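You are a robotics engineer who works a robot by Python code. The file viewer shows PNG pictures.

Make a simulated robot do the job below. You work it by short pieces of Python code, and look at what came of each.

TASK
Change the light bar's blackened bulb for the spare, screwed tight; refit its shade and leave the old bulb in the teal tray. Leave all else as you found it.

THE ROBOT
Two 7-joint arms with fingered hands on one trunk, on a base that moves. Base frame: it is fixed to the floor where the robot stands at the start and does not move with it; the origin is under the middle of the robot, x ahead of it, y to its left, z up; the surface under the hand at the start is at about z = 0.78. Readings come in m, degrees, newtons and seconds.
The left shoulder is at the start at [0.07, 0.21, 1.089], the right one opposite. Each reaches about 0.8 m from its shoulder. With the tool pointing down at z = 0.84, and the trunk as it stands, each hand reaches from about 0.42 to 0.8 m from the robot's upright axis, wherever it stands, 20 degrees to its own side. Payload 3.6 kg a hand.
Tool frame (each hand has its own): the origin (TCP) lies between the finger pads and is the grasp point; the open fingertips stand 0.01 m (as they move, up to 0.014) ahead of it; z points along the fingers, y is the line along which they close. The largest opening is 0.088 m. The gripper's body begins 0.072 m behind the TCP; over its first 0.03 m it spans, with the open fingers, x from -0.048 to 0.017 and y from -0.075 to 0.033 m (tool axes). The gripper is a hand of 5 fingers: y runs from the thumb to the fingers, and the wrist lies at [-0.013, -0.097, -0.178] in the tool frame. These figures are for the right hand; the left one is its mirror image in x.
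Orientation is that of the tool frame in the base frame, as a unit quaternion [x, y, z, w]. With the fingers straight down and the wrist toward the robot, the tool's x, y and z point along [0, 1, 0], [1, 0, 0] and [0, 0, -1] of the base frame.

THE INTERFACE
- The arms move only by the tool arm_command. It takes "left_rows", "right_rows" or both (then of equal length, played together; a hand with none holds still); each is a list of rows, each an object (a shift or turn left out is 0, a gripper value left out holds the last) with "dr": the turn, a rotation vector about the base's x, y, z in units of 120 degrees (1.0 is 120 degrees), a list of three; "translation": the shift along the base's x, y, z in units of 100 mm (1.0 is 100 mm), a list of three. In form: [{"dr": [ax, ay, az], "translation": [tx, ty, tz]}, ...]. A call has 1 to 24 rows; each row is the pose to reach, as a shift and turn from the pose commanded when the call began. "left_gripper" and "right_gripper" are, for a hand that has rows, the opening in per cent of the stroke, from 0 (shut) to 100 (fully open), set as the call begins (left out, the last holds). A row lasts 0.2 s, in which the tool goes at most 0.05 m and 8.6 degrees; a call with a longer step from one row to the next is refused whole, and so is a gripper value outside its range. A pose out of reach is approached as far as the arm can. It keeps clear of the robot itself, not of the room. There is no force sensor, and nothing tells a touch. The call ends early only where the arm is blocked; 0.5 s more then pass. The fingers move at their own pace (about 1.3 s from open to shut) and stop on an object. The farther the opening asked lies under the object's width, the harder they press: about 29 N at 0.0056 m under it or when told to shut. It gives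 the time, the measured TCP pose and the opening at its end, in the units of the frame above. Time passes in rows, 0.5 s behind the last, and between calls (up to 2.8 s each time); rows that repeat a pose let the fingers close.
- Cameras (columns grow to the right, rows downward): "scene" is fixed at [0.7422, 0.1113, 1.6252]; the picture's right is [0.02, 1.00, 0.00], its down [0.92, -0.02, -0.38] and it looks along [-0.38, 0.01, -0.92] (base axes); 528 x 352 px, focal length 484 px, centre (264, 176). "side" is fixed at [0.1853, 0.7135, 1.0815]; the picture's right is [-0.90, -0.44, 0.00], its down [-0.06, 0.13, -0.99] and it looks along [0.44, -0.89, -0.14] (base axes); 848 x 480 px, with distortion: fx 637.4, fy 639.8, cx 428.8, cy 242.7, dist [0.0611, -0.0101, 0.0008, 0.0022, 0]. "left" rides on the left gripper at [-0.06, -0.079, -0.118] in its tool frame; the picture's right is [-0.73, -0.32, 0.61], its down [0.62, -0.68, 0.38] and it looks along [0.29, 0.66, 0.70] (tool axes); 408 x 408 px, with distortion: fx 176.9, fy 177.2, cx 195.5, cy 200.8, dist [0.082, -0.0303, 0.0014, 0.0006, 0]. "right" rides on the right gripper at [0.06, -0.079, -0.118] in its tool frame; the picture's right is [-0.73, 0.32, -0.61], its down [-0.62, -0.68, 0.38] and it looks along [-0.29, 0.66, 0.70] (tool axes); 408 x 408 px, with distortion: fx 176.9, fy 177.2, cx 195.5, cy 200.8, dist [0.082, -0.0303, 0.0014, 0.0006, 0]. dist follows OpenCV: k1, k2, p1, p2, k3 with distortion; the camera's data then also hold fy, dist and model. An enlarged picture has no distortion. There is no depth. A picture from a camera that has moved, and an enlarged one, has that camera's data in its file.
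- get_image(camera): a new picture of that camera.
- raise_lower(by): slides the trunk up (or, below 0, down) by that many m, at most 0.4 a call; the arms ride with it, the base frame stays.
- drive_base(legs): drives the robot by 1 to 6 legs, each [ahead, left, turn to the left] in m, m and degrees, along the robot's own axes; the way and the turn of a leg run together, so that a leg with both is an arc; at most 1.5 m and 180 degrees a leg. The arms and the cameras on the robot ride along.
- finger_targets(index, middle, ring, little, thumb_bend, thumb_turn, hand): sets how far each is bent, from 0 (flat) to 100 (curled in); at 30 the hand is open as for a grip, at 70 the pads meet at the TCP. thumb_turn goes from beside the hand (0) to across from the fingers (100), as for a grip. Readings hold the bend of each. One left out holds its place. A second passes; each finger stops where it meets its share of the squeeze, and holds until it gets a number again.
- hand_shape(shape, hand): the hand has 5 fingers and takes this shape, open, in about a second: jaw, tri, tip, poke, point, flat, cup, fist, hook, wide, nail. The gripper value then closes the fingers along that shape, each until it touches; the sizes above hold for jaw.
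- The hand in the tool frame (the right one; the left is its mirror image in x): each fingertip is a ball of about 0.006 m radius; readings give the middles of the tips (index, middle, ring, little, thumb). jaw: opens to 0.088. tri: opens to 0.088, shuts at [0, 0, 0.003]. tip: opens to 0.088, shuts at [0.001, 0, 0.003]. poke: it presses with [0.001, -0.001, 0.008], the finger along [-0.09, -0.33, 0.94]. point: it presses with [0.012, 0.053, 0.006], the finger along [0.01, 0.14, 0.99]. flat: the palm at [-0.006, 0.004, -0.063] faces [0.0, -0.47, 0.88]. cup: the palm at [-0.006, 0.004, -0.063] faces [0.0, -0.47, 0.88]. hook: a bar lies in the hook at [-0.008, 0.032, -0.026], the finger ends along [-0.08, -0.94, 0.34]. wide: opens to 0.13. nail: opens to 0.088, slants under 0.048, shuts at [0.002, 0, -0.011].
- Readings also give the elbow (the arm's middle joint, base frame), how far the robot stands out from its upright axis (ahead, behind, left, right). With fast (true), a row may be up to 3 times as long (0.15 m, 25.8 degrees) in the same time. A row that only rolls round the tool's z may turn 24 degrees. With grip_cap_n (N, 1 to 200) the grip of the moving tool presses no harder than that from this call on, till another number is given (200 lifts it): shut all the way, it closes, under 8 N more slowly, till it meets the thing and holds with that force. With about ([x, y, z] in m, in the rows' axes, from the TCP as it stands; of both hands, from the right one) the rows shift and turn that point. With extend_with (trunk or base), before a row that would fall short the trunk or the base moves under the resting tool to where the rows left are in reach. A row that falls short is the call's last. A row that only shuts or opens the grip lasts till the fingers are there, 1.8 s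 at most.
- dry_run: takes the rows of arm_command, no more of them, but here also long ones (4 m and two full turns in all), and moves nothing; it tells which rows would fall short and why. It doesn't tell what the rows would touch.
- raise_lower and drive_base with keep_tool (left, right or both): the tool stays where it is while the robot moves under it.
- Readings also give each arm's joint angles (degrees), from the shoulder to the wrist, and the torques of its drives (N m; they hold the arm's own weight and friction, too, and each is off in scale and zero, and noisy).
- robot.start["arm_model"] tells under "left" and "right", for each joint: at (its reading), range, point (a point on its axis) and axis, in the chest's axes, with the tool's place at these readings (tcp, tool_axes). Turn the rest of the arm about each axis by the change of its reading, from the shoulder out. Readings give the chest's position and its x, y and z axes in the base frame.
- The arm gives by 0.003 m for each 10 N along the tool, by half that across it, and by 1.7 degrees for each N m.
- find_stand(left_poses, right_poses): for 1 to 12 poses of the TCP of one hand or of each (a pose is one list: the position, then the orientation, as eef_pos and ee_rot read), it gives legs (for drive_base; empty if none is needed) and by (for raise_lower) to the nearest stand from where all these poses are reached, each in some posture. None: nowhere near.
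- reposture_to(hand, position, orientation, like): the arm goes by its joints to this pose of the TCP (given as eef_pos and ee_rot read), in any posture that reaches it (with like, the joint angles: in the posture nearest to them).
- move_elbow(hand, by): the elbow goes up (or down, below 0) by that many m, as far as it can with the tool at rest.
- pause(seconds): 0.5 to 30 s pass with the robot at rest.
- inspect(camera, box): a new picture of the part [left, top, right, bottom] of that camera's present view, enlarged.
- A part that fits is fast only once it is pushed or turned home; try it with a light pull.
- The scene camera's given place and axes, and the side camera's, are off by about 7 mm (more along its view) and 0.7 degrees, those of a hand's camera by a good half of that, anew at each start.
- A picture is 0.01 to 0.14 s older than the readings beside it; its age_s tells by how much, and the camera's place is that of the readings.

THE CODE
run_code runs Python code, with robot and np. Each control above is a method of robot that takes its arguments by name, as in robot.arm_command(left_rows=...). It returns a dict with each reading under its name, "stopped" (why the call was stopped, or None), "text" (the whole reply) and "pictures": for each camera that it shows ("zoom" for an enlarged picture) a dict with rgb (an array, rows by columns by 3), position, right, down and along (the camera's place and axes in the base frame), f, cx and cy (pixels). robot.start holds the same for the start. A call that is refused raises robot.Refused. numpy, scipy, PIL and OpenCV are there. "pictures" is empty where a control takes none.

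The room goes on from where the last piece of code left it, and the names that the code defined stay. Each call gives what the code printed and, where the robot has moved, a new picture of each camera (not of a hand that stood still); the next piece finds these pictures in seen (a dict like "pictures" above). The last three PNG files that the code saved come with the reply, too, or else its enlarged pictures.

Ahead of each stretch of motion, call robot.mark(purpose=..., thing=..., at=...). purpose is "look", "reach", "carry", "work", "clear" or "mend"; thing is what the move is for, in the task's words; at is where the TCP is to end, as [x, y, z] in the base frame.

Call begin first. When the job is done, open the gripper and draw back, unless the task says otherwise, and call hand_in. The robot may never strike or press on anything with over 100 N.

Request:
begin()

```text
The code runs in /workdir/runs/start0.
clock: 0.0
left_eef_pos: [0.4975, 0.3184, 1.0816]
left_ee_rot: [0.707, 0.707, -0.001, 0.0]
left_width: 0.0876
left_shape: jaw
left_bend: [30.0, 30.0, 30.0, 30.0, 30.0, 97.0]
left_fingertips: [[-0.0049, 0.0495, 0.0024], [0.0091, 0.0496, 0.0025], [0.0223, 0.0493, -0.0002], [0.0357, 0.048, -0.0164], [-0.0007, -0.0501, 0.0005]]
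left_joint angles: [123.0, 71.0, -96.3, 110.3, 85.2, -80.9, 39.8]
left_joint torques: [5.65, -3.88, 5.46, -0.92, -0.3, 0.33, -0.01]
left_elbow: [0.1775, 0.4928, 1.1559]
right_eef_pos: [0.5178, -0.1122, 0.9919]
right_ee_rot: [0.707, 0.708, -0.001, 0.0]
right_width: 0.0876
right_shape: jaw
right_bend: [30.0, 30.0, 30.0, 30.0, 30.0, 97.0]
right_fingertips: [[0.0049, 0.0491, 0.0021], [-0.009, 0.0499, 0.0031], [-0.0225, 0.0499, 0.0004], [-0.0357, 0.0475, -0.0156], [-0.0002, -0.05, 0.0008]]
right_joint angles: [106.3, 42.5, -93.8, 115.8, -111.8, 80.9, -104.4]
right_joint torques: [12.66, -0.72, 5.88, -1.72, -0.49, -0.06, -0.03]
right_elbow: [0.3063, -0.3973, 1.1555]
trunk travel left (down, up): [-0.625, 0.315]
robot x, y, heading: [0.0015, 0.0012, 0.3]
stands out: [0.582, 0.267, 0.559, 0.458]
chest position: [0.0022, 0.0007, 1.0891]
chest axes: [[1.0, 0.0, -0.0026], [0.0, 1.0, -0.0007], [0.0026, 0.0007, 1.0]]
at 0 s; pictures: scene, right, left, side
```

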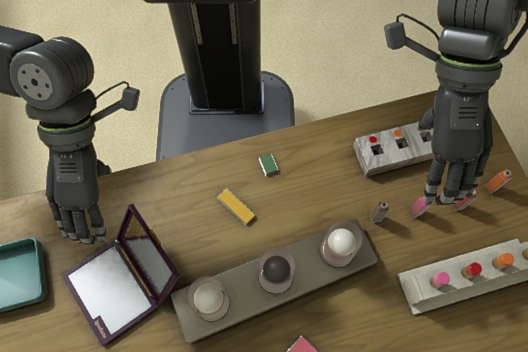

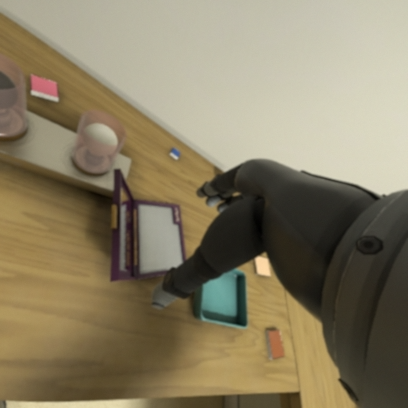

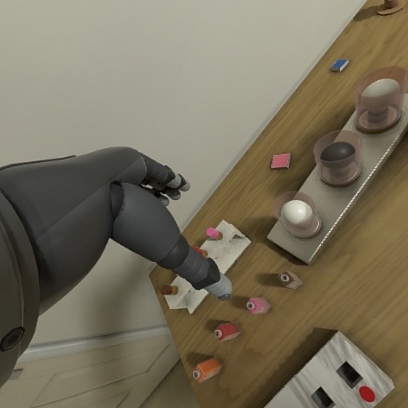

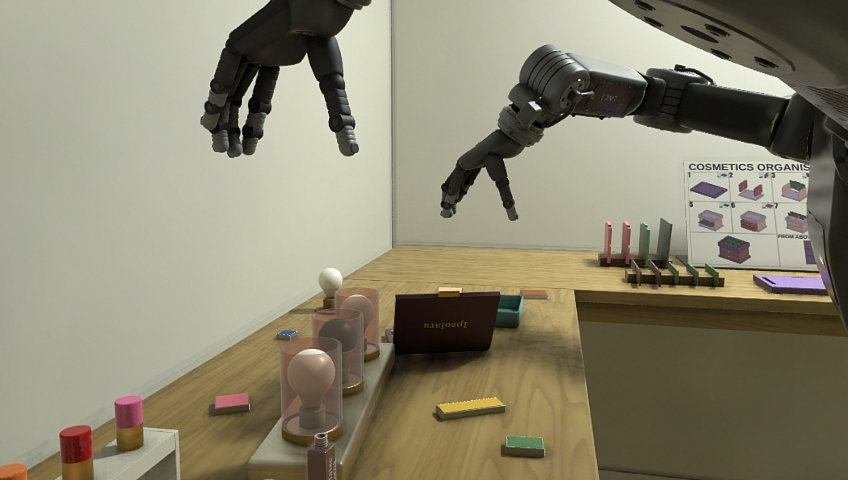

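```python
from PIL import Image
import cv2
print(robot.start.keys())
print(robot.start['arm_model'])
for k,v in robot.start['pictures'].items():
    print(k,{a:(b if a!='rgb' else b.shape) for a,b in v.items()})
z1=robot.inspect(camera='scene',box=[160,200,390,352])
z2=robot.inspect(camera='side',box=[230,250,450,480])
z3=robot.inspect(camera='left',box=[250,0,408,270])
print(z1['text'])
```

```text
dict_keys(['stopped', 'text', 'clock', 'left_eef_pos', 'left_ee_rot', 'left_width', 'left_shape', 'left_bend', 'left_fingertips', 'left_joint angles', 'left_joint torques', 'left_elbow', 'right_eef_pos', 'right_ee_rot', 'right_width', 'right_shape', 'right_bend', 'right_fingertips', 'right_joint angles', 'right_joint torques', 'right_elbow', 'trunk travel left (down, up)', 'robot x, y, heading', 'stands out', 'chest position', 'chest axes', 'pictures', 'arm_model'])
{'left': {'at': [123.0, 70.99, -96.29, 110.28, 85.19, -80.95, 39.77], 'range': [[-66.0, 170.0], [-23.0, 147.0], [-147.0, 147.0], [2.0, 144.0], [-164.0, 164.0], [-81.0, 81.0], [-172.0, 172.0]], 'point': [[0.0672, 0.1416, 0.0004], [0.0672, 0.2096, 0.0005], [0.0923, 0.2966, 0.0169], [0.1755, 0.4901, 0.0676], [0.2567, 0.4538, 0.1078], [0.3952, 0.3287, 0.1739], [0.4285, 0.3288, 0.1301]], 'axis': [[0.0, -1.0, -0.0007], [-0.5468, -0.0006, 0.8372], [-0.2728, -0.9453, -0.1788], [0.4567, 0.0363, -0.8889], [-0.6997, 0.6317, -0.3338], [-0.5091, -0.7686, -0.3874], [-0.6051, -0.0005, 0.7962]], 'slides': [False, False, False, False, False, False, False], 'tcp': [0.4928, 0.3162, -0.0035], 'tool_axes': [[-0.0003, 1.0, 0.0005], [1.0, 0.0003, 0.0041], [0.0041, 0.0005, -1.0]]}, 'right': {'at': [106.34, 42.53, -93.82, 115.82, -111.78, 80.94, -104.45], 'range': [[-66.0, 170.0], [-23.0, 147.0], [-147.0, 147.0], [2.0, 144.0], [-164.0, 164.0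], [-81.0, 81.0], [-172.0, 172.0]], 'point': [[0.0672, -0.1431, 0.0002], [0.0672, -0.211, 0.0002], [0.1322, -0.2732, 0.0194], [0.3033, -0.397, 0.0679], [0.3574, -0.3163, 0.0773], [0.4151, -0.1269, 0.0821], [0.4484, -0.1269, 0.0383]], 'axis': [[0.0, -1.0, -0.0007], [0.2838, 0.0006, -0.9589], [0.7067, -0.6761, 0.2087], [-0.24, 0.0484, 0.9696], [0.2914, 0.9563, 0.0244], [-0.7709, 0.2499, -0.5859], [0.6052, 0.0004, -0.7961]], 'slides': [False, False, False, False, False, False, False], 'tcp': [0.5128, -0.1142, -0.0953], 'tool_axes': [[0.0001, 1.0, 0.0006], [1.0, -0.0001, 0.0042], [0.0042, 0.0006, -1.0]]}}
scene {'position': array([0.7422, 0.1113, 1.6252]), 'right': array([0.0168, 0.9999, 0.    ]), 'down': array([ 0.9246, -0.0155, -0.3807]), 'along': array([-0.3807,  0.0064, -0.9247]), 'f': 483.6, 'cx': 264.0, 'cy': 176.0, 'age_s': 0.03, 'rgb': (352, 528, 3)}
right {'position': array([ 0.4389, -0.0523,  1.1099]), 'right': array([ 0.3253, -0.7243,  0.6079]), 'down': array([-0.6796, -0.6261, -0.3824]), 'along': array([ 0.6576, -0.2886, -0.6959]), 'f': 176.9, 'cx': 195.5, 'cy': 200.8, 'fy': 177.2, 'dist': array([ 0.082 , -0.0303,  0.0014,  0.0006,  0.    ]), 'model': 'radial', 'age_s': 0.027, 'rgb': (408, 408, 3)}
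left {'position': array([0.4203, 0.2565, 1.2008]), 'right': array([-0.3226, -0.7273, -0.6058]), 'down': array([-0.6834,  0.6218, -0.3826]), 'along': array([ 0.6549,  0.2906, -0.6976]), 'f': 176.9, 'cx': 195.5, 'cy': 200.8, 'fy': 177.2, 'dist': array([ 0.082 , -0.0303,  0.0014,  0.0006,  0.    ]), 'model': 'radial', 'age_s': 0.045, 'rgb': (408, 408, 3)}
side {'position': array([0.1853, 0.7135, 1.0815]), 'right': array([-0.8968, -0.4424,  0.    ]), 'down': array([-0.0631,  0.1279, -0.9898]), 'along': array([ 0.4379, -0.8876, -0.1427]), 'f': 637.4, 'cx': 428.8, 'cy': 242.7, 'fy': 639.8, 'dist': array([ 0.0611, -0.0101,  0.0008,  0.0022,  0.    ]), 'model': 'radial', 'age_s': 0.044, 'rgb': (480, 848, 3)}
2.30 times; it has an f, cx and cy of its own
at 0 s; pictures: 002_zoom.png, 003_zoom.png, 004_zoom.png
```

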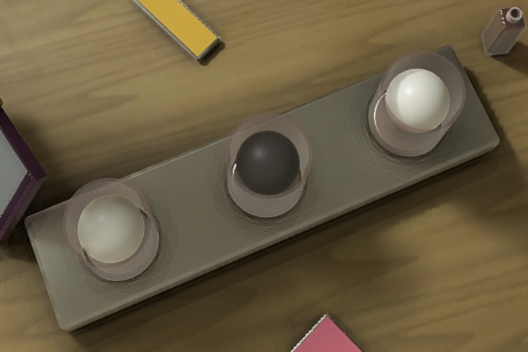

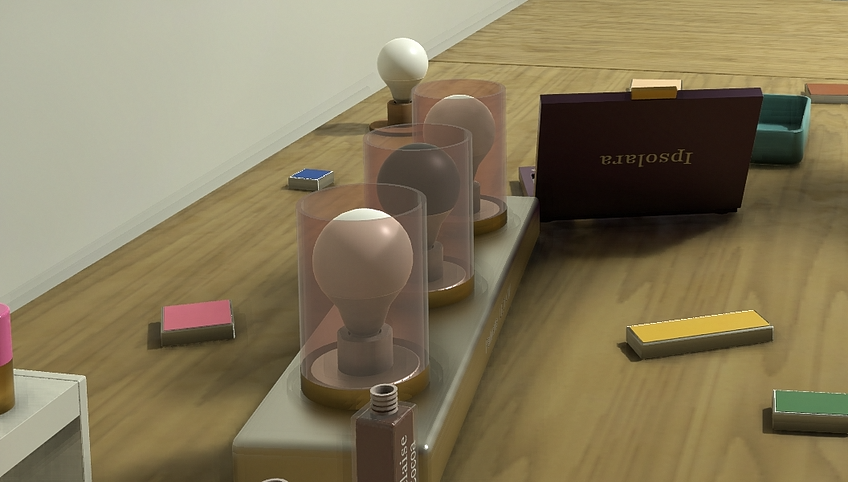

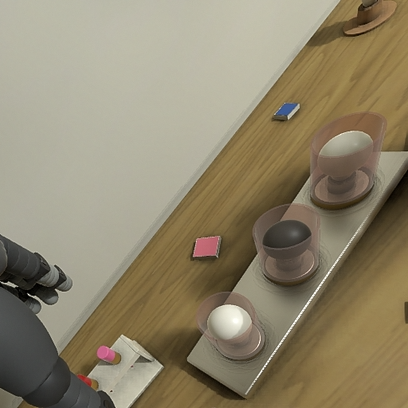

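```python
def save(p,name,scale=1):
    im=Image.fromarray(p['rgb'])
    if scale!=1: im=im.resize((int(im.width*scale),int(im.height*scale)),Image.LANCZOS)
    im.save(name)
Z={}
def insp(key,cam,box):
    r=robot.inspect(camera=cam,box=box)
    p=r['pictures']['zoom']; Z[key]=p
    print(key,r['text'].split('\n')[0],p['rgb'].shape,p['f'],p['cx'],p['cy'])
    return p
insp('s_mid','side',[270,290,400,420])
insp('s_spare','side',[290,255,390,325])
insp('sc_mid','scene',[235,243,323,302])
```

```text
s_mid 3.74 times; it has an f, cx and cy of its own (482, 848, 3) 2385.2 774.2 -175.9
s_spare 6.92 times; it has an f, cx and cy of its own (482, 848, 3) 4409.5 1037.3 -84.7
sc_mid 5.97 times; it has an f, cx and cy of its own (352, 528, 3) 2884.9 174.5 -399.7
at 0 s; pictures: 005_zoom.png, 006_zoom.png, 007_zoom.png
```

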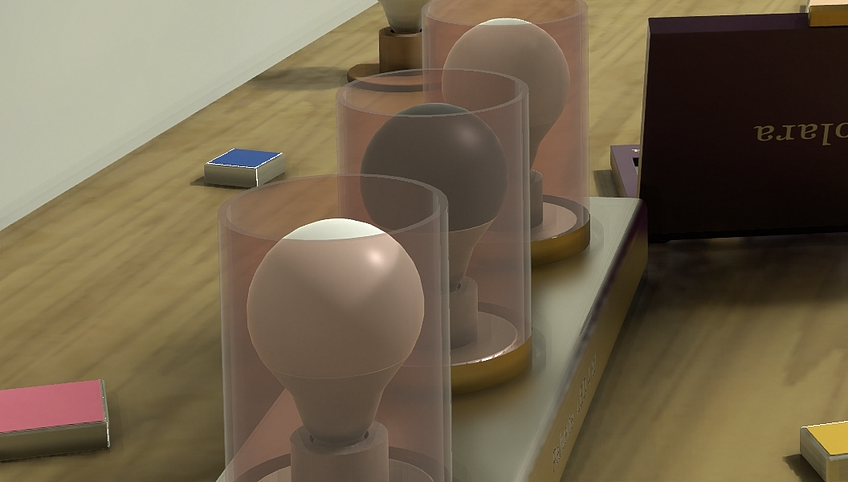

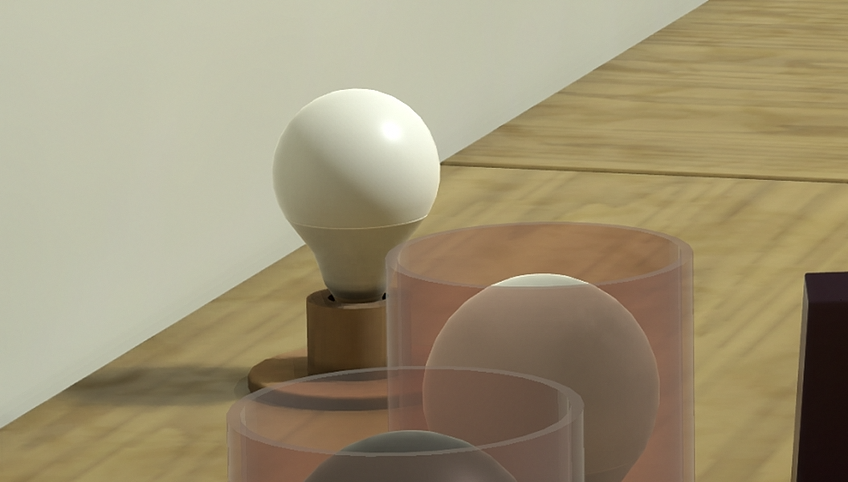

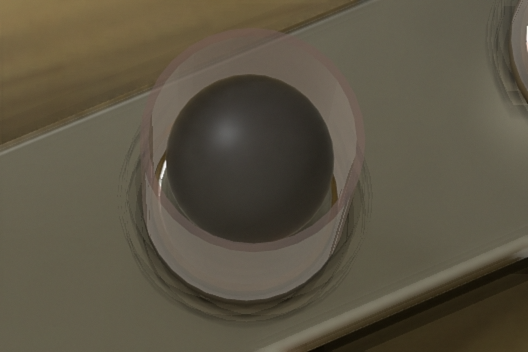

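```python
from scipy.spatial.transform import Rotation as Rot
from scipy.optimize import least_squares
np.set_printoptions(precision=4,suppress=True)
def ray(p,u,v):
    f=p['f']; fy=p.get('fy',f)
    if 'dist' in p and p['dist'] is not None:
        K=np.array([[f,0,p['cx']],[0,fy,p['cy']],[0,0,1]])
        x,y=cv2.undistortPointsIter(np.array([[[u,v]]],float),K,np.array(p['dist'],float),None,None,(3,100,1e-9))[0,0]
    else:
        x=(u-p['cx'])/f; y=(v-p['cy'])/fy
    d=np.array(p['along'])+x*np.array(p['right'])+y*np.array(p['down'])
    return np.array(p['position']),d/np.linalg.norm(d)
def proj(p,P):
    P=np.atleast_2d(P)-np.array(p['position'])
    c=np.stack([P@np.array(p['right']),P@np.array(p['down']),P@np.array(p['along'])],1)
    x=c[:,0]/c[:,2]; y=c[:,1]/c[:,2]
    if 'dist' in p and p['dist'] is not None:
        k1,k2,p1,p2,k3=p['dist']; r2=x*x+y*y; g=1+k1*r2+k2*r2**2+k3*r2**3
        x,y=x*g+2*p1*x*y+p2*(r2+2*x*x), y*g+p1*(r2+2*y*y)+2*p2*x*y
    return np.stack([p['cx']+p['f']*x,p['cy']+p.get('fy',p['f'])*y],1)
def onz(p,u,v,z):
    o,d=ray(p,u,v); return o+d*(z-o[2])/d[2]
def tri(*obs):
    A=np.zeros((3,3));b=np.zeros(3);rs=[]
    for p,u,v in obs:
        o,d=ray(p,u,v);M=np.eye(3)-np.outer(d,d);A+=M;b+=M@o;rs.append((o,M))
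    X=np.linalg.solve(A,b)
    return X,[round(float(np.linalg.norm(M@(X-o))),4) for o,M in rs]
S0=robot.start['pictures']
Z['sc_bar']=z1['pictures']['zoom'];Z['s_bar']=z2['pictures']['zoom'];Z['l_bar']=z3['pictures']['zoom']
print('mid',tri((Z['sc_mid'],249.5,158),(Z['s_mid'],433.5,175)))
print('mid3',tri((Z['sc_mid'],249.5,158),(Z['s_mid'],433.5,175),(Z['l_bar'],286,239)))
print('left',tri((Z['sc_bar'],417,100),(Z['s_mid'],335.5,306)))
print('right',tri((Z['sc_bar'],111,229),(Z['s_mid'],505,81)))
print('right3',tri((Z['sc_bar'],111,229),(Z['s_mid'],505,81),(S0['right'],100,138)))
print('green',tri((S0['scene'],268,163),(S0['side'],524,441)))
print('yellow',tri((S0['scene'],236.5,205),(S0['side'],470,405)))
print('pink',tri((S0['left'],281,161),(S0['side'],232,400),(S0['right'],44,86)))
print('blue',tri((S0['left'],340,64),(S0['side'],287,333),(S0['right'],175,152)))
print('spare base',tri((S0['left'],390,9),(Z['s_spare'],356,375)))
o,d=ray(Z['s_spare'],356.5,172);print(o,d)
for k in ['right','left']: save(S0[k],k+'.png',2.5)
```

```text
mid (array([0.5889, 0.1324, 0.8729]), [0.0017, 0.0017])
mid3 (array([0.5915, 0.1304, 0.8754]), [0.0031, 0.004, 0.0047])
left (array([0.5471, 0.2375, 0.8719]), [0.0015, 0.0015])
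right (array([0.6311, 0.0272, 0.8731]), [0.002, 0.002])
right3 (array([0.6308, 0.0286, 0.8741]), [0.0021, 0.0025, 0.0015])
green (array([0.3713, 0.1243, 0.7923]), [0.0017, 0.0017])
yellow (array([0.4542, 0.0654, 0.7928]), [0.0016, 0.0016])
pink (array([0.7088, 0.1732, 0.7958]), [0.0047, 0.0022, 0.003])
blue (array([ 0.825 , -0.0703,  0.7973]), [0.0061, 0.0027, 0.0037])
spare base (array([ 0.8652, -0.2413,  0.7908]), [0.0041, 0.0041])
[0.1853 0.7135 1.0815] [ 0.5651 -0.801  -0.1977]
at 0 s; pictures: right.png, left.png
```

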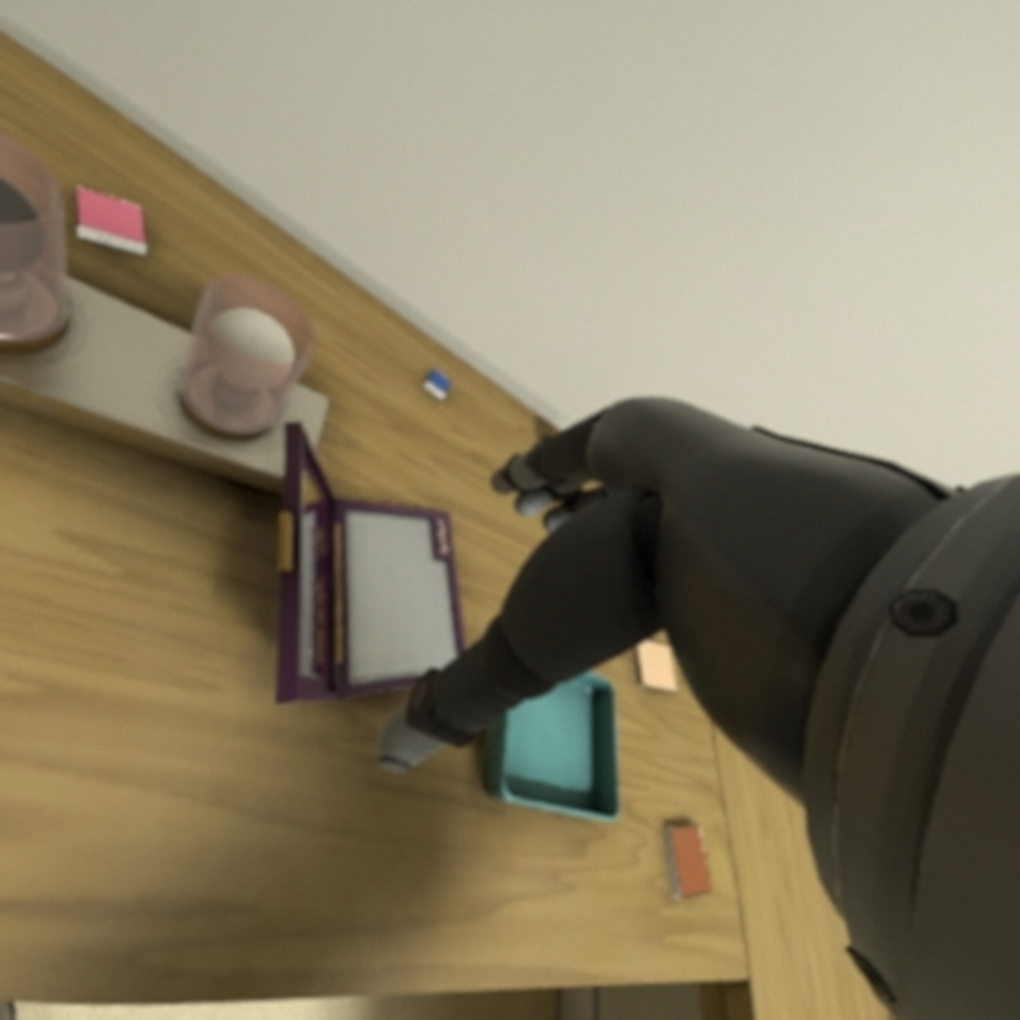

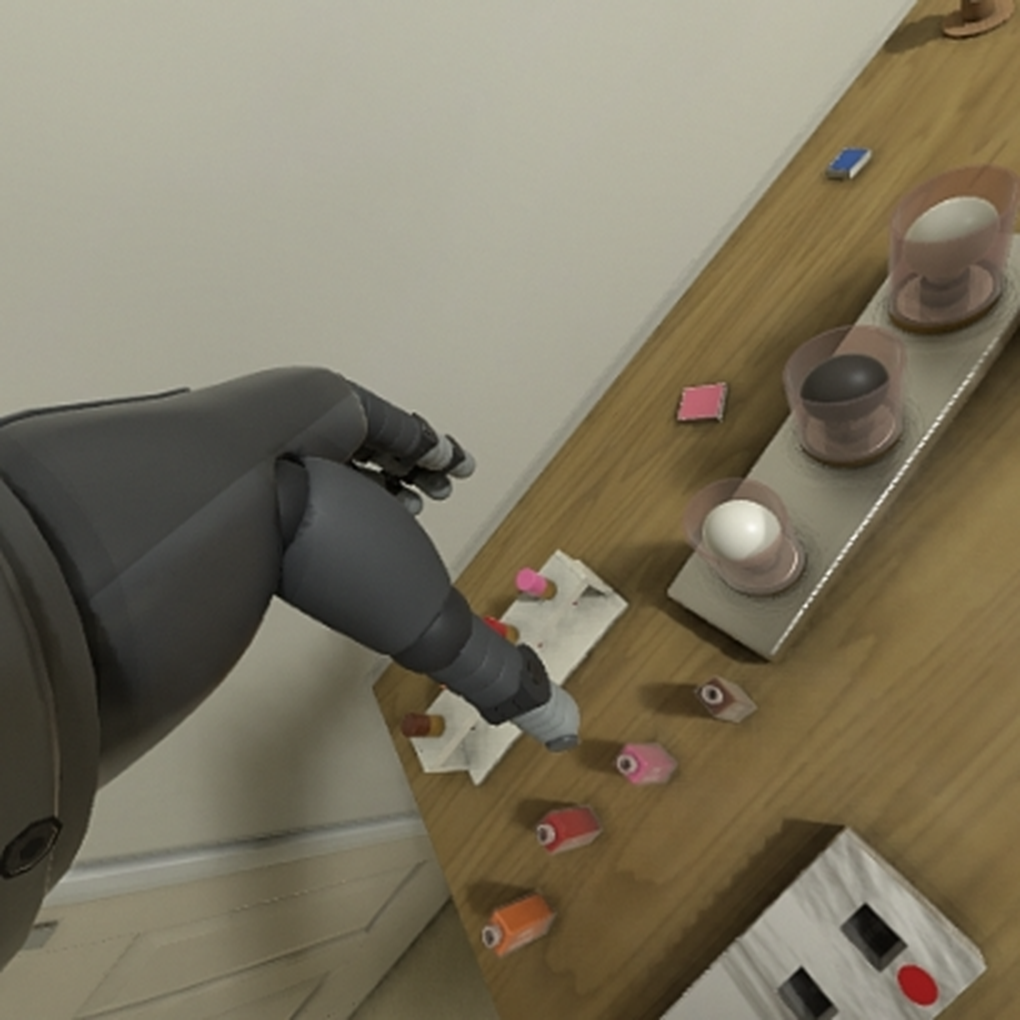

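```python
insp('s_seat','side',[270,390,380,460])
insp('r_tray','right',[170,230,300,360])
insp('s_tray','side',[440,275,560,345])
zt=0.785
for uv in [(0,201),(160,161),(295,130),(430,95),(485,85)]: print('edge',onz(S0['scene'],*uv,zt))
for uv in [(578,300),(598,470)]: print('edge side',onz(S0['side'],*uv,zt))
for uv in [(0,399),(150,397),(299,391)]: print('edge r',onz(S0['right'],*uv,zt))
for uv in [(0,244),(38,238),(46,297),(0,312)]: print('tray',onz(S0['scene'],*uv,0.81))
```

```text
s_seat 6.98 times; it has an f, cx and cy of its own (482, 848, 3) 4450.6 1144.9 -1018.2
r_tray 3.21 times; it has an f, cx and cy of its own (408, 408, 3) 567.6 81.4 -84.8
s_tray 6.91 times; it has an f, cx and cy of its own (482, 848, 3) 4404.4 -65.9 -221.3
edge [ 0.4379 -0.3694  0.785 ]
edge [ 0.3621 -0.0803  0.785 ]
edge [0.3    0.1794 0.785 ]
edge [0.2252 0.455  0.785 ]
edge [0.2034 0.5705 0.785 ]
edge side [ 0.4724 -0.5441  0.785 ]
edge side [0.295  0.1331 0.785 ]
edge r [ 0.3598 -0.0869  0.785 ]
edge r [ 0.4043 -0.2525  0.785 ]
edge r [ 0.5039 -0.6269  0.785 ]
tray [ 0.5256 -0.3401  0.81  ]
tray [ 0.5161 -0.2763  0.81  ]
tray [ 0.6168 -0.2469  0.81  ]
tray [ 0.6396 -0.3184  0.81  ]
at 0 s; pictures: 008_zoom.png, 009_zoom.png, 010_zoom.png
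```

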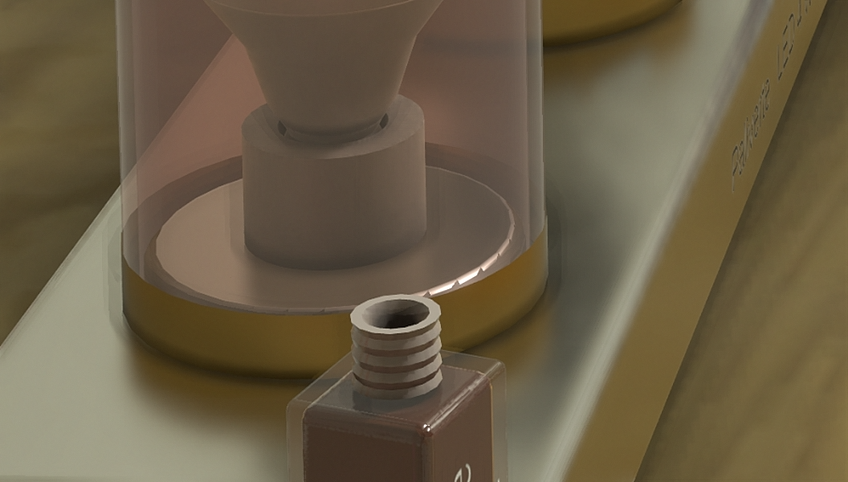

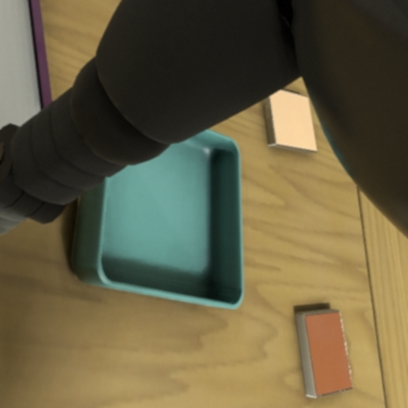

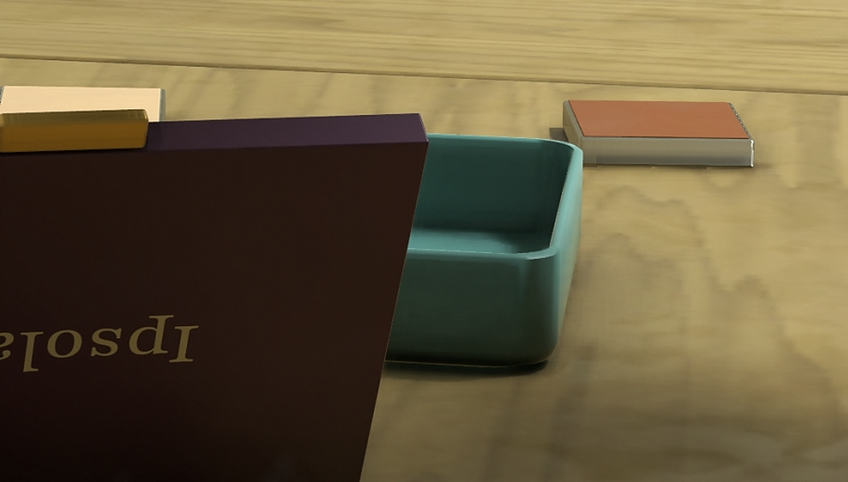

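```python
print('tray c1',tri((S0['scene'],37,239),(Z['s_tray'],546,257),(Z['r_tray'],101,283)))
print('tray c2',tri((Z['s_tray'],576,144),(Z['r_tray'],239,304)))
for uv in [(101,283),(239,304),(236,141)]: print(onz(Z['r_tray'],*uv,0.815))
print(onz(S0['scene'],45,298,0.815))
# heights along an axis, from the side camera
def zat(p,u,v,xy,rad=0):
    o,d=ray(p,u,v); h=np.hypot(d[0],d[1]); L=np.hypot(xy[0]-o[0],xy[1]-o[1])-rad
    return o[2]+d[2]/h*L
Lb=(0.5471,0.2375); Mb=(0.5889,0.1324)
p=Z['s_seat']
print('brass bottom',zat(p,335,377,Lb,0.029),'brass top',zat(p,335,318,Lb,0.029),'spigot top',zat(p,335,308,Lb,0.0245),zat(p,335,158,Lb,-0.0245))
print('socket bottom',zat(p,335,269,Lb,0.0123),'socket top',zat(p,335,158,Lb,0.0123))
p=Z['s_mid']
print('shade top L',zat(p,335,241,Lb,0.029),zat(p,335,174,Lb,-0.029))
print('shade top M',zat(p,433,117,Mb,0.029),zat(p,433,68,Mb,-0.029))
dep=(np.array([*Lb,0.82])-S0['side']['position'])@S0['side']['along']
print('diam shade',(546-121)/4450.6*dep,'spigot',(515-155)/4450.6*dep,'socket',(426-244)/4450.6*dep,'hole',(389-278)/4450.6*dep)
o,d=ray(Z['s_spare'],356.5,172)
for D in (0.0445,0.045):
    depth=D*4409.5/(440-273); print('spare by size',o+d*depth/(d@S0['side']['along']))
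# mirror lid corners
print('mirror',tri((S0['scene'],132,206),(S0['side'],500,292),(S0['right'],112,280)),tri((S0['scene'],176,277),(S0['side'],395,294),(S0['right'],117,170)))
q0=[0.7071,0.7071,0,0]
r=robot.find_stand(right_poses=[[0.589,0.132,0.875]+q0,[0.865,-0.241,0.85]+q0,[0.58,-0.32,0.83]+q0],left_poses=[[0.589,0.132,0.875]+q0,[0.589,0.132,1.0]+q0])
print(r)
```

```text
tray c1 (array([ 0.5138, -0.2805,  0.8136]), [0.006, 0.0032, 0.0029])
tray c2 (array([ 0.5422, -0.3939,  0.8169]), [0.0016, 0.0016])
[ 0.5119 -0.2822  0.815 ]
[ 0.5444 -0.3956  0.815 ]
[ 0.6445 -0.3699  0.815 ]
[ 0.6191 -0.2461  0.815 ]
brass bottom 0.8137304171179368 brass top 0.8219873633310809 spigot top 0.8213419710507297 0.8219056671433889
socket bottom 0.8214032490856754 socket top 0.8372546214387502
shade top L 0.8986503669974671 0.8984866137700849
shade top M 0.8990500433178186 0.8992312895860068
diam shade 0.05903799369747899 spigot 0.05000865348492337 socket 0.025282152595155705 hole 0.01541933482451804
spare by size [ 0.8582 -0.2404  0.8461]
spare by size [ 0.8658 -0.2512  0.8435]
mirror (array([ 0.4815, -0.0981,  0.8872]), [0.0052, 0.0049, 0.0016]) (array([ 0.599 , -0.0198,  0.8884]), [0.0033, 0.0025, 0.0033])
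{'stopped': None, 'text': 'legs: [[0.225, 0.075, 0.0]]\nby: 0.0', 'legs': [[0.225, 0.075, 0.0]], 'by': 0.0, 'pictures': {}}
at 0 s; pictures: scene, side
```

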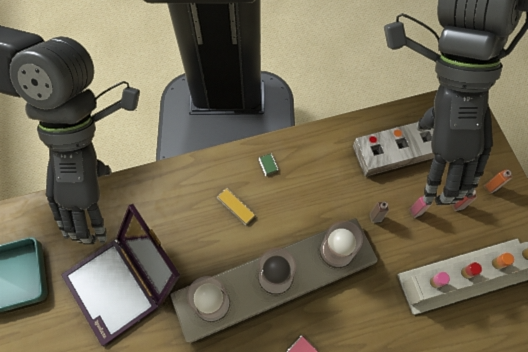

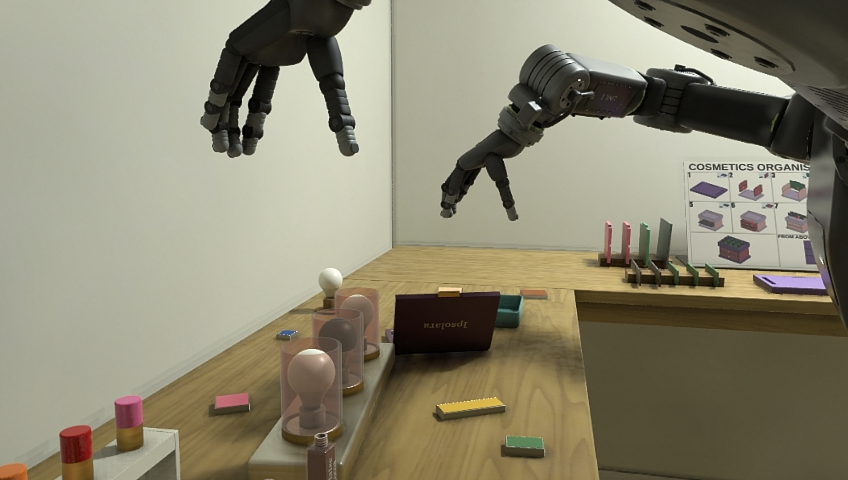

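```python
AM=robot.start['arm_model']
def rod(a,t):
    K=np.array([[0,-a[2],a[1]],[a[2],0,-a[0]],[-a[1],a[0],0]]); return np.eye(3)+np.sin(t)*K+(1-np.cos(t))*K@K
def fk(h,q,full=False):
    m=AM[h]; R=np.eye(3); t=np.zeros(3); pts=[];axs=[]
    for i in range(7):
        a=np.array(m['axis'][i]);a=a/np.linalg.norm(a); p=np.array(m['point'][i])
        pts.append(R@p+t); axs.append(R@a)
        Ri=rod(a,np.radians(q[i]-m['at'][i])); t=R@(p-Ri@p)+t; R=R@Ri
    P=R@np.array(m['tcp'])+t; Rt=R@np.array(m['tool_axes']).T
    return (P,Rt,np.array(pts),np.array(axs)) if full else (P,Rt)
R0=np.array([[0,1,0],[1,0,0],[0,0,-1.]]).T
def Rz(d): return Rot.from_euler('z',d,degrees=True).as_matrix()
def ik(h,P,R,q0,stand=(0,0,0,1.089),it=60,margin=2):
    C=Rz(stand[2]); Pc=C.T@(np.array(P)-np.array([stand[0],stand[1],stand[3]])); Rc=C.T@R
    lo,hi=np.array(AM[h]['range']).T; lo=lo+margin;hi=hi-margin
    q=np.clip(np.array(q0,float),lo,hi)
    for k in range(it):
        p,r,pts,axs=fk(h,q,True)
        e=np.r_[Pc-p,0.25*Rot.from_matrix(Rc@r.T).as_rotvec()]
        if np.linalg.norm(e)<3e-4: break
        J=np.vstack([np.cross(axs,p-pts).T,0.25*axs.T]); w=np.ones(7)
        for _ in range(3):
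            Jw=J*w; dq=np.degrees(Jw.T@np.linalg.solve(Jw@Jw.T+1e-4*np.eye(6),e))
            bad=((q<=lo+1e-6)&(dq<0))|((q>=hi-1e-6)&(dq>0))
            if not bad.any(): break
            w[bad]=0
        dq*=min(1,12/max(1e-9,abs(dq).max())); q=np.clip(q+dq,lo,hi)
    return q,np.linalg.norm(e)
def yawrange(h,P,stand,y0):
    q,e=ik(h,P,Rz(y0)@R0,AM[h]['at'],stand,200)
    if e>1e-3: return None
    out=[]
    for s in (-1,1):
        qq=q.copy(); y=y0
        while abs(y-y0)<300:
            q2,e=ik(h,P,Rz(y+s*10)@R0,qq,stand)
            if e>1e-3: break
            qq=q2;y+=s*10
        out.append(y)
    return out
PM=np.array([0.589,0.132,0.873]); PS=np.array([0.863,-0.243,0.846]); PT=np.array([0.58,-0.322,0.82])
for st in [(0,0,0),(0.08,-0.1,15),(0.1,-0.15,15),(0.12,-0.2,15),(0.14,-0.15,15),(0.1,-0.1,25),(0.14,-0.08,15),(0.15,-0.2,25),(0.18,-0.12,15)]:
  for hz in (1.089,1.2):
    s=st+(hz,)
    print(s,'u=%.3f'%(0.968*st[0]+0.25*st[1]),'R mid',yawrange('right',PM,s,40),'L mid',yawrange('left',PM,s,0),'spare',yawrange('right',PS,s,10),'tray',yawrange('right',PT,s,10))
```

```text
(0, 0, 0, 1.089) u=0.000 R mid [-20, 50] L mid [-110, 80] spare None tray [-90, 20]
(0, 0, 0, 1.2) u=0.000 R mid [-20, 50] L mid [-110, 80] spare None tray [-110, 20]
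(0.08, -0.1, 15, 1.089) u=0.052 R mid [-30, 70] L mid [-110, 90] spare [-40, 10] tray [-30, 40]
(0.08, -0.1, 15, 1.2) u=0.052 R mid [-20, 70] L mid [-110, 100] spare None tray [-290, 40]
(0.1, -0.15, 15, 1.089) u=0.059 R mid [-10, 70] L mid [-110, 100] spare [-50, 20] tray [-30, 50]
(0.1, -0.15, 15, 1.2) u=0.059 R mid [-10, 70] L mid [-110, 110] spare [-30, 10] tray [10, 50]
(0.12, -0.2, 15, 1.089) u=0.066 R mid [10, 70] L mid [-100, 100] spare [-50, 30] tray [-60, 60]
(0.12, -0.2, 15, 1.2) u=0.066 R mid [20, 70] L mid [-110, 110] spare [-40, 20] tray None
(0.14, -0.15, 15, 1.089) u=0.098 R mid [-10, 80] L mid [-120, 100] spare [-70, 30] tray None
(0.14, -0.15, 15, 1.2) u=0.098 R mid [0, 80] L mid [-130, 120] spare [-60, 20] tray None
(0.1, -0.1, 25, 1.089) u=0.072 R mid [-40, 80] L mid [-100, 100] spare [-70, 20] tray [-290, 130]
(0.1, -0.1, 25, 1.2) u=0.072 R mid [-50, 80] L mid [-110, 100] spare [-60, 20] tray None
(0.14, -0.08, 15, 1.089) u=0.116 R mid [-30, 80] L mid [-130, 110] spare [-70, 20] tray [0, 110]
(0.14, -0.08, 15, 1.2) u=0.116 R mid [-30, 80] L mid [-150, 120] spare [-70, 20] tray [0, 110]
(0.15, -0.2, 25, 1.089) u=0.095 R mid [-10, 80] L mid [-100, 110] spare [-60, 30] tray None
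(0.15, -0.2, 25, 1.2) u=0.095 R mid [-10, 80] L mid [-110, 120] spare [-70, 30] tray None
(0.18, -0.12, 15, 1.089) u=0.144 R mid [-10, 80] L mid [-140, 110] spare [-70, 30] tray None
(0.18, -0.12, 15, 1.2) u=0.144 R mid [-10, 90] L mid [-170, 100] spare [-80, 30] tray None
at 0 s; pictures: none, as the robot has not moved
```

```python
def yawrange2(h,P,stand,y0,seed):
    q,e=ik(h,P,Rz(y0)@R0,seed,stand,200)
    if e>1e-3: return None
    out=[]
    for s in (-1,1):
        qq=q.copy(); y=y0
        while abs(y-y0)<300:
            q2,e=ik(h,P,Rz(y+s*5)@R0,qq,stand,30)
            if e>1e-3: break
            qq=q2;y+=s*5
        out.append((y,qq.round().astype(int).tolist()))
    return out
sR=AM['right']['at']; sRf=[106,42,-94,116,68,-78,76]
for st in [(0,0,0),(0.09,-0.08,15),(0.1,-0.1,20),(0.1,-0.08,25),(0.1,-0.05,30),(0.12,-0.05,20)]:
  for hz in (1.089,1.16):
    s=st+(hz,)
    print(s,'u=%.3f'%(0.968*st[0]+0.25*st[1]))
    print('   R mid',yawrange2('right',PM,s,30,sR)); print('   R mid flip',yawrange2('right',PM,s,30,sRf))
    print('   spare',yawrange2('right',PS,s,-10,sR))
```

```text
(0, 0, 0, 1.089) u=0.000
   R mid [(-25, [96, -19, -111, 48, -108, 79, -82]), (50, [87, 2, -94, 64, -100, 49, -164])]
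   R mid flip [(-25, [96, -19, -111, 49, 72, -79, 98]), (95, [83, -14, -78, 23, 108, -72, -65])]
   spare None
(0, 0, 0, 1.16) u=0.000
   R mid [(-25, [81, -20, -103, 43, -126, 79, -84]), (50, [82, 0, -99, 60, -102, 42, -165])]
   R mid flip [(-25, [81, -20, -103, 43, 54, -79, 96]), (90, [77, -14, -81, 22, 107, -63, -65])]
   spare None
(0.09, -0.08, 15, 1.089) u=0.067
   R mid [(-35, [113, -20, -132, 66, -78, 79, -53]), (75, [91, 17, -98, 86, -96, 46, -168])]
   R mid flip [(-35, [113, -20, -132, 66, 102, -79, 127]), (140, [90, -1, -101, 43, 135, -79, -88])]
   spare [(-55, [86, 16, -102, 21, -116, 74, -97]), (15, [85, 40, -94, 50, -96, 45, -167])]
(0.09, -0.08, 15, 1.16) u=0.067
   R mid [(-35, [100, -20, -132, 62, -88, 79, -50]), (75, [88, 15, -107, 83, -99, 36, -166])]
   R mid flip [(-35, [100, -20, -132, 62, 92, -79, 130]), (145, [86, -11, -123, 28, 155, -79, -105])]
   spare [(-45, [79, 18, -103, 23, -117, 63, -100]), (10, [78, 36, -96, 44, -99, 38, -160])]
(0.1, -0.1, 20, 1.089) u=0.072
   R mid [(-40, [115, -21, -138, 65, -69, 79, -49]), (80, [91, 21, -99, 89, -95, 45, -170])]
   R mid flip [(-40, [115, -21, -138, 65, 111, -79, 131]), (150, [97, -2, -120, 42, 156, -79, -100])]
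   spare [(-70, [91, 16, -133, 22, -87, 79, -82]), (20, [86, 51, -97, 61, -96, 44, -166])]
(0.1, -0.1, 20, 1.16) u=0.072
   R mid [(-40, [103, -21, -137, 61, -79, 79, -45]), (80, [89, 18, -109, 85, -97, 34, -168])]
   R mid flip [(-40, [103, -21, -137, 61, 101, -79, 135]), (150, [85, -3, -110, 35, 141, -79, -101])]
   spare [(-60, [79, 22, -102, 28, -119, 74, -84]), (20, [79, 47, -99, 55, -94, 35, -167])]
(0.1, -0.08, 25, 1.089) u=0.077
   R mid [(-50, [118, -16, -143, 72, -61, 79, -40]), (80, [94, 32, -102, 98, -97, 43, -165])]
   R mid flip [(-50, [118, -16, -143, 72, 119, -79, 140]), (160, [102, 6, -128, 53, 160, -79, -109])]
   spare [(-75, [97, 28, -139, 36, -85, 79, -72]), (20, [88, 62, -100, 66, -95, 43, -166])]
(0.1, -0.08, 25, 1.16) u=0.077
   R mid [(-55, [107, -17, -145, 65, -65, 79, -34]), (80, [93, 29, -114, 95, -102, 31, -161])]
   R mid flip [(-55, [107, -17, -145, 65, 115, -79, 146]), (160, [88, 7, -114, 48, 143, -79, -107])]
   spare [(-75, [80, 26, -111, 22, -107, 79, -76]), (20, [80, 58, -103, 61, -92, 33, -167])]
(0.1, -0.05, 30, 1.089) u=0.084
   R mid [(-55, [121, -5, -143, 85, -64, 79, -30]), (80, [96, 45, -105, 108, -100, 43, -162])]
   R mid flip [(-55, [121, -5, -143, 85, 116, -79, 150]), (170, [107, 16, -132, 65, 159, -79, -116])]
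   spare [(-80, [102, 39, -143, 44, -85, 79, -67]), (15, [91, 73, -104, 71, -97, 42, -161])]
(0.1, -0.05, 30, 1.16) u=0.084
   R mid [(-60, [109, -5, -143, 79, -68, 79, -24]), (85, [97, 40, -119, 103, -98, 28, -168])]
   R mid flip [(-60, [109, -5, -143, 79, 112, -79, 156]), (175, [96, 14, -129, 58, 153, -79, -122])]
   spare [(-85, [84, 34, -129, 25, -89, 79, -69]), (15, [83, 69, -108, 66, -95, 31, -160])]
(0.12, -0.05, 20, 1.089) u=0.104
   R mid [(-55, [121, -19, -141, 76, -58, 79, -36]), (80, [95, 30, -103, 102, -98, 43, -164])]
   R mid flip [(-55, [121, -19, -141, 76, 122, -79, 144]), (160, [98, 9, -115, 60, 147, -79, -102])]
   spare [(-80, [98, 23, -145, 36, -78, 79, -70]), (20, [88, 59, -99, 68, -94, 43, -168])]
(0.12, -0.05, 20, 1.16) u=0.104
   R mid [(-60, [109, -21, -144, 69, -62, 79, -29]), (85, [100, 23, -123, 97, -91, 23, -170])]
   R mid flip [(-60, [109, -21, -144, 69, 118, -79, 151]), (170, [96, -2, -135, 50, 162, -79, -122])]
   spare [(-80, [82, 21, -122, 20, -97, 79, -73]), (20, [81, 56, -102, 62, -92, 33, -169])]
at 0 s; pictures: none, as the robot has not moved
```

```python
def RT(yaw,tilt=0):
    return Rz(yaw)@R0@Rot.from_euler('y',tilt,degrees=True).as_matrix()
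print(RT(0,35)[:,2])
def chk(h,P,R,s,seeds):
    best=None
    for sd in seeds:
        q,e=ik(h,P,R,sd,s,150)
        if e<1e-3: return q.round().astype(int).tolist()
    return None
seeds=[sR,[100,80,-110,120,-100,60,-130],[120,90,-130,125,-80,70,-100]]
for st in [(0.085,-0.11,20),(0.085,-0.09,22),(0.08,-0.07,25),(0.09,-0.13,18),(0.075,-0.1,25)]:
    s=st+(1.089,)
    print(s,'u=%.3f'%(0.968*st[0]+0.25*st[1]),'mid',yawrange('right',PM,s,30),'mid hi',yawrange('right',PM+[0,0,0.1],s,30),'spare',yawrange('right',PS+[0.008,0,0],s,-10),'hi',yawrange('right',PS+[0.008,0,0.1],s,-10))
    for yw,tl in [(15,0),(15,35),(15,-35),(45,35),(-20,35)]:
        print('    tray',yw,tl,chk('right',[0.58,-0.322,0.812],RT(yw,tl),s,seeds),chk('right',[0.58,-0.322,0.9],RT(yw,tl),s,seeds))
```

```text
[ 0.      0.5736 -0.8192]
(0.085, -0.11, 20, 1.089) u=0.055 mid [-30, 70] mid hi [-30, 70] spare [-50, 10] hi [-50, 10]
    tray 15 0 [89, 97, -112, 132, -137, 49, -122] [101, 101, -102, 136, -119, 63, -133]
    tray 15 35 [111, 106, -133, 116, -76, 28, -170] [94, 108, -103, 121, -72, 38, -162]
    tray 15 -35 None None
    tray 45 35 None None
    tray -20 35 [95, 106, -126, 133, -162, 35, -64] [92, 112, -104, 140, -134, 44, -82]
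(0.085, -0.09, 22, 1.089) u=0.060 mid [-40, 70] mid hi [-40, 70] spare [-60, 10] hi [-60, 10]
    tray 15 0 [90, 104, -112, 132, -135, 47, -128] [101, 108, -102, 135, -116, 62, -140]
    tray 15 35 None [97, 114, -104, 119, -69, 41, -169]
    tray 15 -35 None None
    tray 45 35 None None
    tray -20 35 [87, 112, -119, 132, -161, 30, -65] [94, 119, -105, 139, -129, 42, -91]
(0.08, -0.07, 25, 1.089) u=0.060 mid [-50, 80] mid hi [-40, 70] spare [-60, 10] hi [-60, 10]
    tray 15 0 [90, 112, -112, 130, -130, 44, -135] [102, 116, -101, 134, -113, 61, -147]
    tray 15 35 None [117, 123, -113, 116, -74, 55, -170]
    tray 15 -35 [-8, 98, -28, 139, -162, 79, -111] None
    tray 45 35 None None
    tray -20 35 [89, 120, -121, 130, -152, 26, -77] [95, 127, -104, 136, -121, 39, -102]
(0.09, -0.13, 18, 1.089) u=0.055 mid [-20, 70] mid hi [-20, 70] spare [-50, 20] hi [-50, 20]
    tray 15 0 [89, 90, -111, 133, -140, 53, -116] [100, 94, -102, 137, -121, 64, -127]
    tray 15 35 [80, 97, -109, 118, -76, 18, -164] [91, 103, -101, 124, -78, 35, -155]
    tray 15 -35 None None
    tray 45 35 None None
    tray -20 35 [114, 103, -144, 135, -162, 42, -65] [91, 105, -104, 142, -139, 47, -75]
(0.075, -0.1, 25, 1.089) u=0.048 mid [-40, 70] mid hi [-30, 70] spare [-60, 10] hi [-60, 10]
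    tray 15 0 [90, 106, -112, 132, -135, 47, -127] [101, 110, -102, 135, -116, 63, -139]
    tray 15 35 None [97, 116, -104, 119, -70, 42, -168]
    tray 15 -35 [-42, 112, 3, 138, -157, 79, -96] None
    tray 45 35 None None
    tray -20 35 [88, 114, -121, 132, -161, 31, -66] [94, 122, -105, 139, -129, 42, -91]
at 0 s; pictures: none, as the robot has not moved
```

```python
robot.mark(purpose='reach',thing="the light bar's shade",at=[0.589,0.132,0.88])
r=robot.drive_base(legs=[[0.072,-0.107,22]])
print(r['text'])
last=r
```

```text
clock: 2.2
left_eef_pos: [0.4302, 0.3912, 1.0825]
left_ee_rot: [0.557, 0.831, -0.002, 0.0]
left_width: 0.0876
left_shape: jaw
left_bend: [30.0, 30.0, 30.0, 30.0, 30.0, 97.0]
left_fingertips: [[-0.0049, 0.0495, 0.0024], [0.0091, 0.0496, 0.0025], [0.0223, 0.0493, -0.0002], [0.0357, 0.048, -0.0164], [-0.0007, -0.0501, 0.0005]]
left_joint angles: [123.0, 70.9, -96.3, 110.2, 85.3, -81.0, 39.8]
left_joint torques: [5.31, -3.95, 5.26, -1.24, -0.27, 0.3, -0.05]
left_elbow: [0.0667, 0.431, 1.1556]
right_eef_pos: [0.6108, 0.0003, 0.9917]
right_ee_rot: [0.557, 0.831, -0.001, 0.0]
right_width: 0.0876
right_shape: jaw
right_bend: [30.0, 30.0, 30.0, 30.0, 30.0, 97.0]
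right_fingertips: [[0.0049, 0.0491, 0.0021], [-0.009, 0.0499, 0.0031], [-0.0225, 0.0499, 0.0004], [-0.0357, 0.0475, -0.0156], [-0.0002, -0.05, 0.0008]]
right_joint angles: [106.4, 42.5, -93.8, 115.7, -111.7, 81.0, -104.5]
right_joint torques: [12.64, -0.44, 5.88, -1.89, -0.52, -0.1, -0.03]
right_elbow: [0.5222, -0.344, 1.1566]
trunk travel left (down, up): [-0.625, 0.315]
robot x, y, heading: [0.0885, -0.0921, 22.4]
stands out: [0.582, 0.267, 0.559, 0.458]
chest position: [0.0912, -0.0901, 1.0895]
chest axes: [[0.9253, 0.3792, -0.0024], [-0.3793, 0.9253, -0.0007], [0.002, 0.0016, 1.0]]
at 2 s; pictures: scene, right, left, side
```

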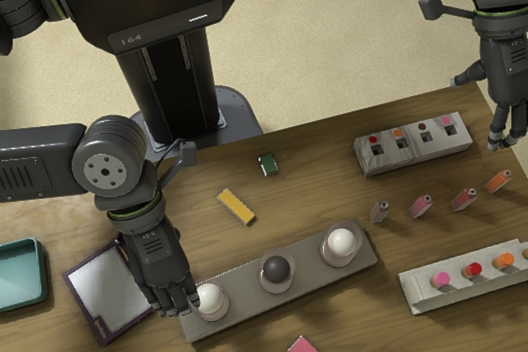

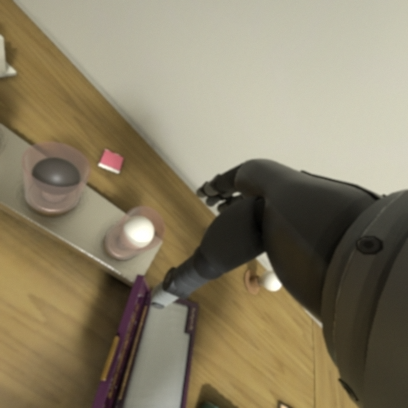

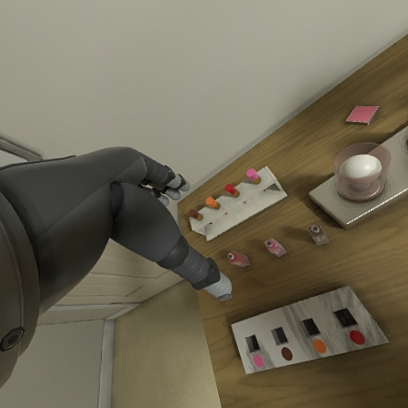

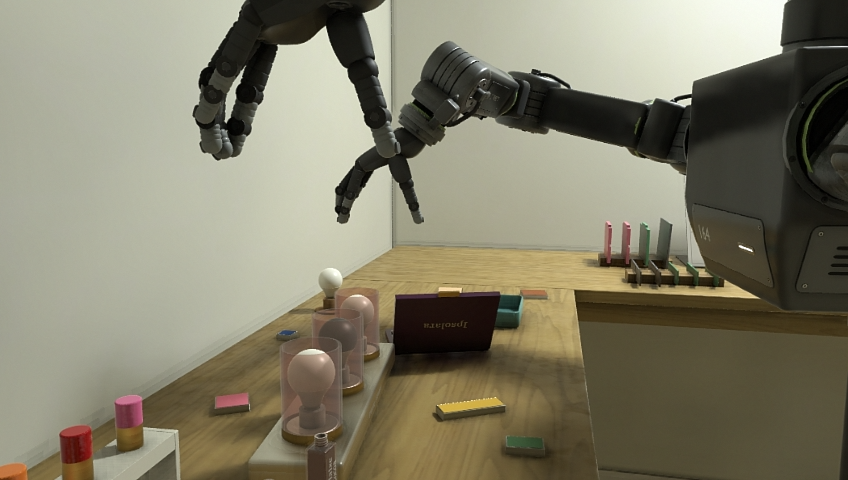

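```python
S1=dict(seen); RD1=last
insp('r1_mid','right',[10,130,110,230])
insp('r1_spare','right',[228,245,298,315])
insp('l1_left','left',[308,90,408,230])
```

```text
r1_mid 4.18 times; it has an f, cx and cy of its own (408, 408, 3) 739.6 747.7 288.5
r1_spare 5.98 times; it has an f, cx and cy of its own (408, 408, 3) 1058.3 -188.6 -254.8
l1_left 3.04 times; it has an f, cx and cy of its own (408, 408, 3) 536.9 -250.2 322.3
at 2 s; pictures: 015_zoom.png, 016_zoom.png, 017_zoom.png
```

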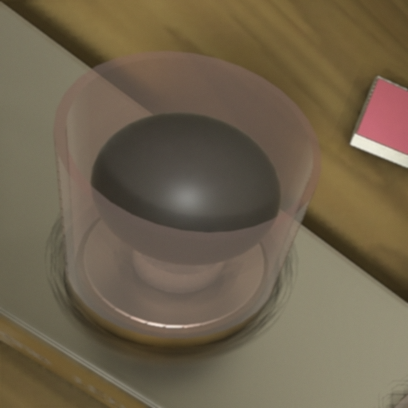

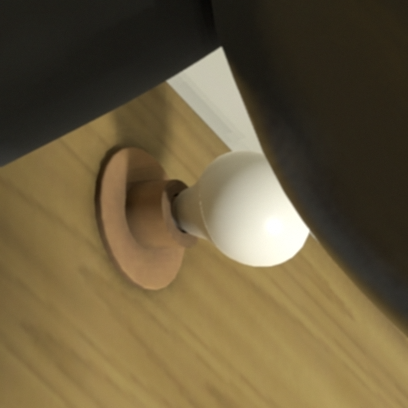

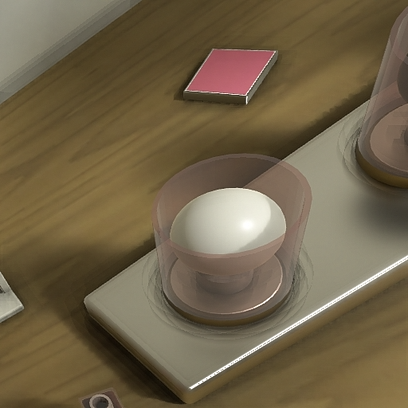

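```python
def pose(rd,h): return np.array(rd[h+'_eef_pos']),Rot.from_quat(rd[h+'_ee_rot']).as_matrix()
def tips(rd,h):
    P,R=pose(rd,h); return P+np.array(rd[h+'_fingertips'])@R.T
def overlay(p,pts,name,rad=None,scale=1,col=(255,0,0)):
    im=np.ascontiguousarray(p['rgb']).copy()
    if scale!=1: im=cv2.resize(im,None,fx=scale,fy=scale,interpolation=cv2.INTER_CUBIC)
    pts=np.atleast_2d(pts); uv=(proj(p,pts)+0.5)*scale-0.5
    for i,(u,v) in enumerate(uv):
        if abs(u)>5000 or abs(v)>5000: continue
        cv2.circle(im,(int(round(u)),int(round(v))),1,col,-1)
        if rad:
            d=(pts[i]-p['position'])@p['along']; cv2.circle(im,(int(round(u)),int(round(v))),int(rad*p['f']/d*scale),col,1)
    Image.fromarray(im).save(name); return uv
p=insp('s1_rt','side',[320,170,440,238]); print(overlay(p,tips(RD1,'right'),'a.png',0.006))
p=insp('s1_lt','side',[185,80,415,180]); print(overlay(p,tips(RD1,'left'),'b.png',0.006))
p=insp('sc1_lt','scene',[428,60,528,160]); print(overlay(p,tips(RD1,'left'),'c.png',0.006,scale=2))
```

```text
s1_rt 7.07 times; it has an f, cx and cy of its own (482, 848, 3) 4507.6 768.9 513.3
[[143.0043 367.9189]
 [154.1423 364.9264]
 [168.2449 342.9526]
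 [192.528  253.1118]
 [680.9776 360.9921]]
s1_lt 3.71 times; it has an f, cx and cy of its own (482, 848, 3) 2366.4 899.3 656.0
[[156.6298 324.2554]
 [123.7649 325.3947]
 [ 92.0556 308.711 ]
 [ 58.9638 200.6663]
 [735.6306 310.9204]]
sc1_lt 3.52 times; it has an f, cx and cy of its own (352, 528, 3) 1702.1 -401.3 408.3
[[ 823.3524  584.7785]
 [ 889.6023  557.7475]
 [ 957.8699  523.4974]
 [1062.4416  448.0651]
 [ 549.5846  134.3811]]
at 2 s; pictures: a.png, b.png, c.png
```

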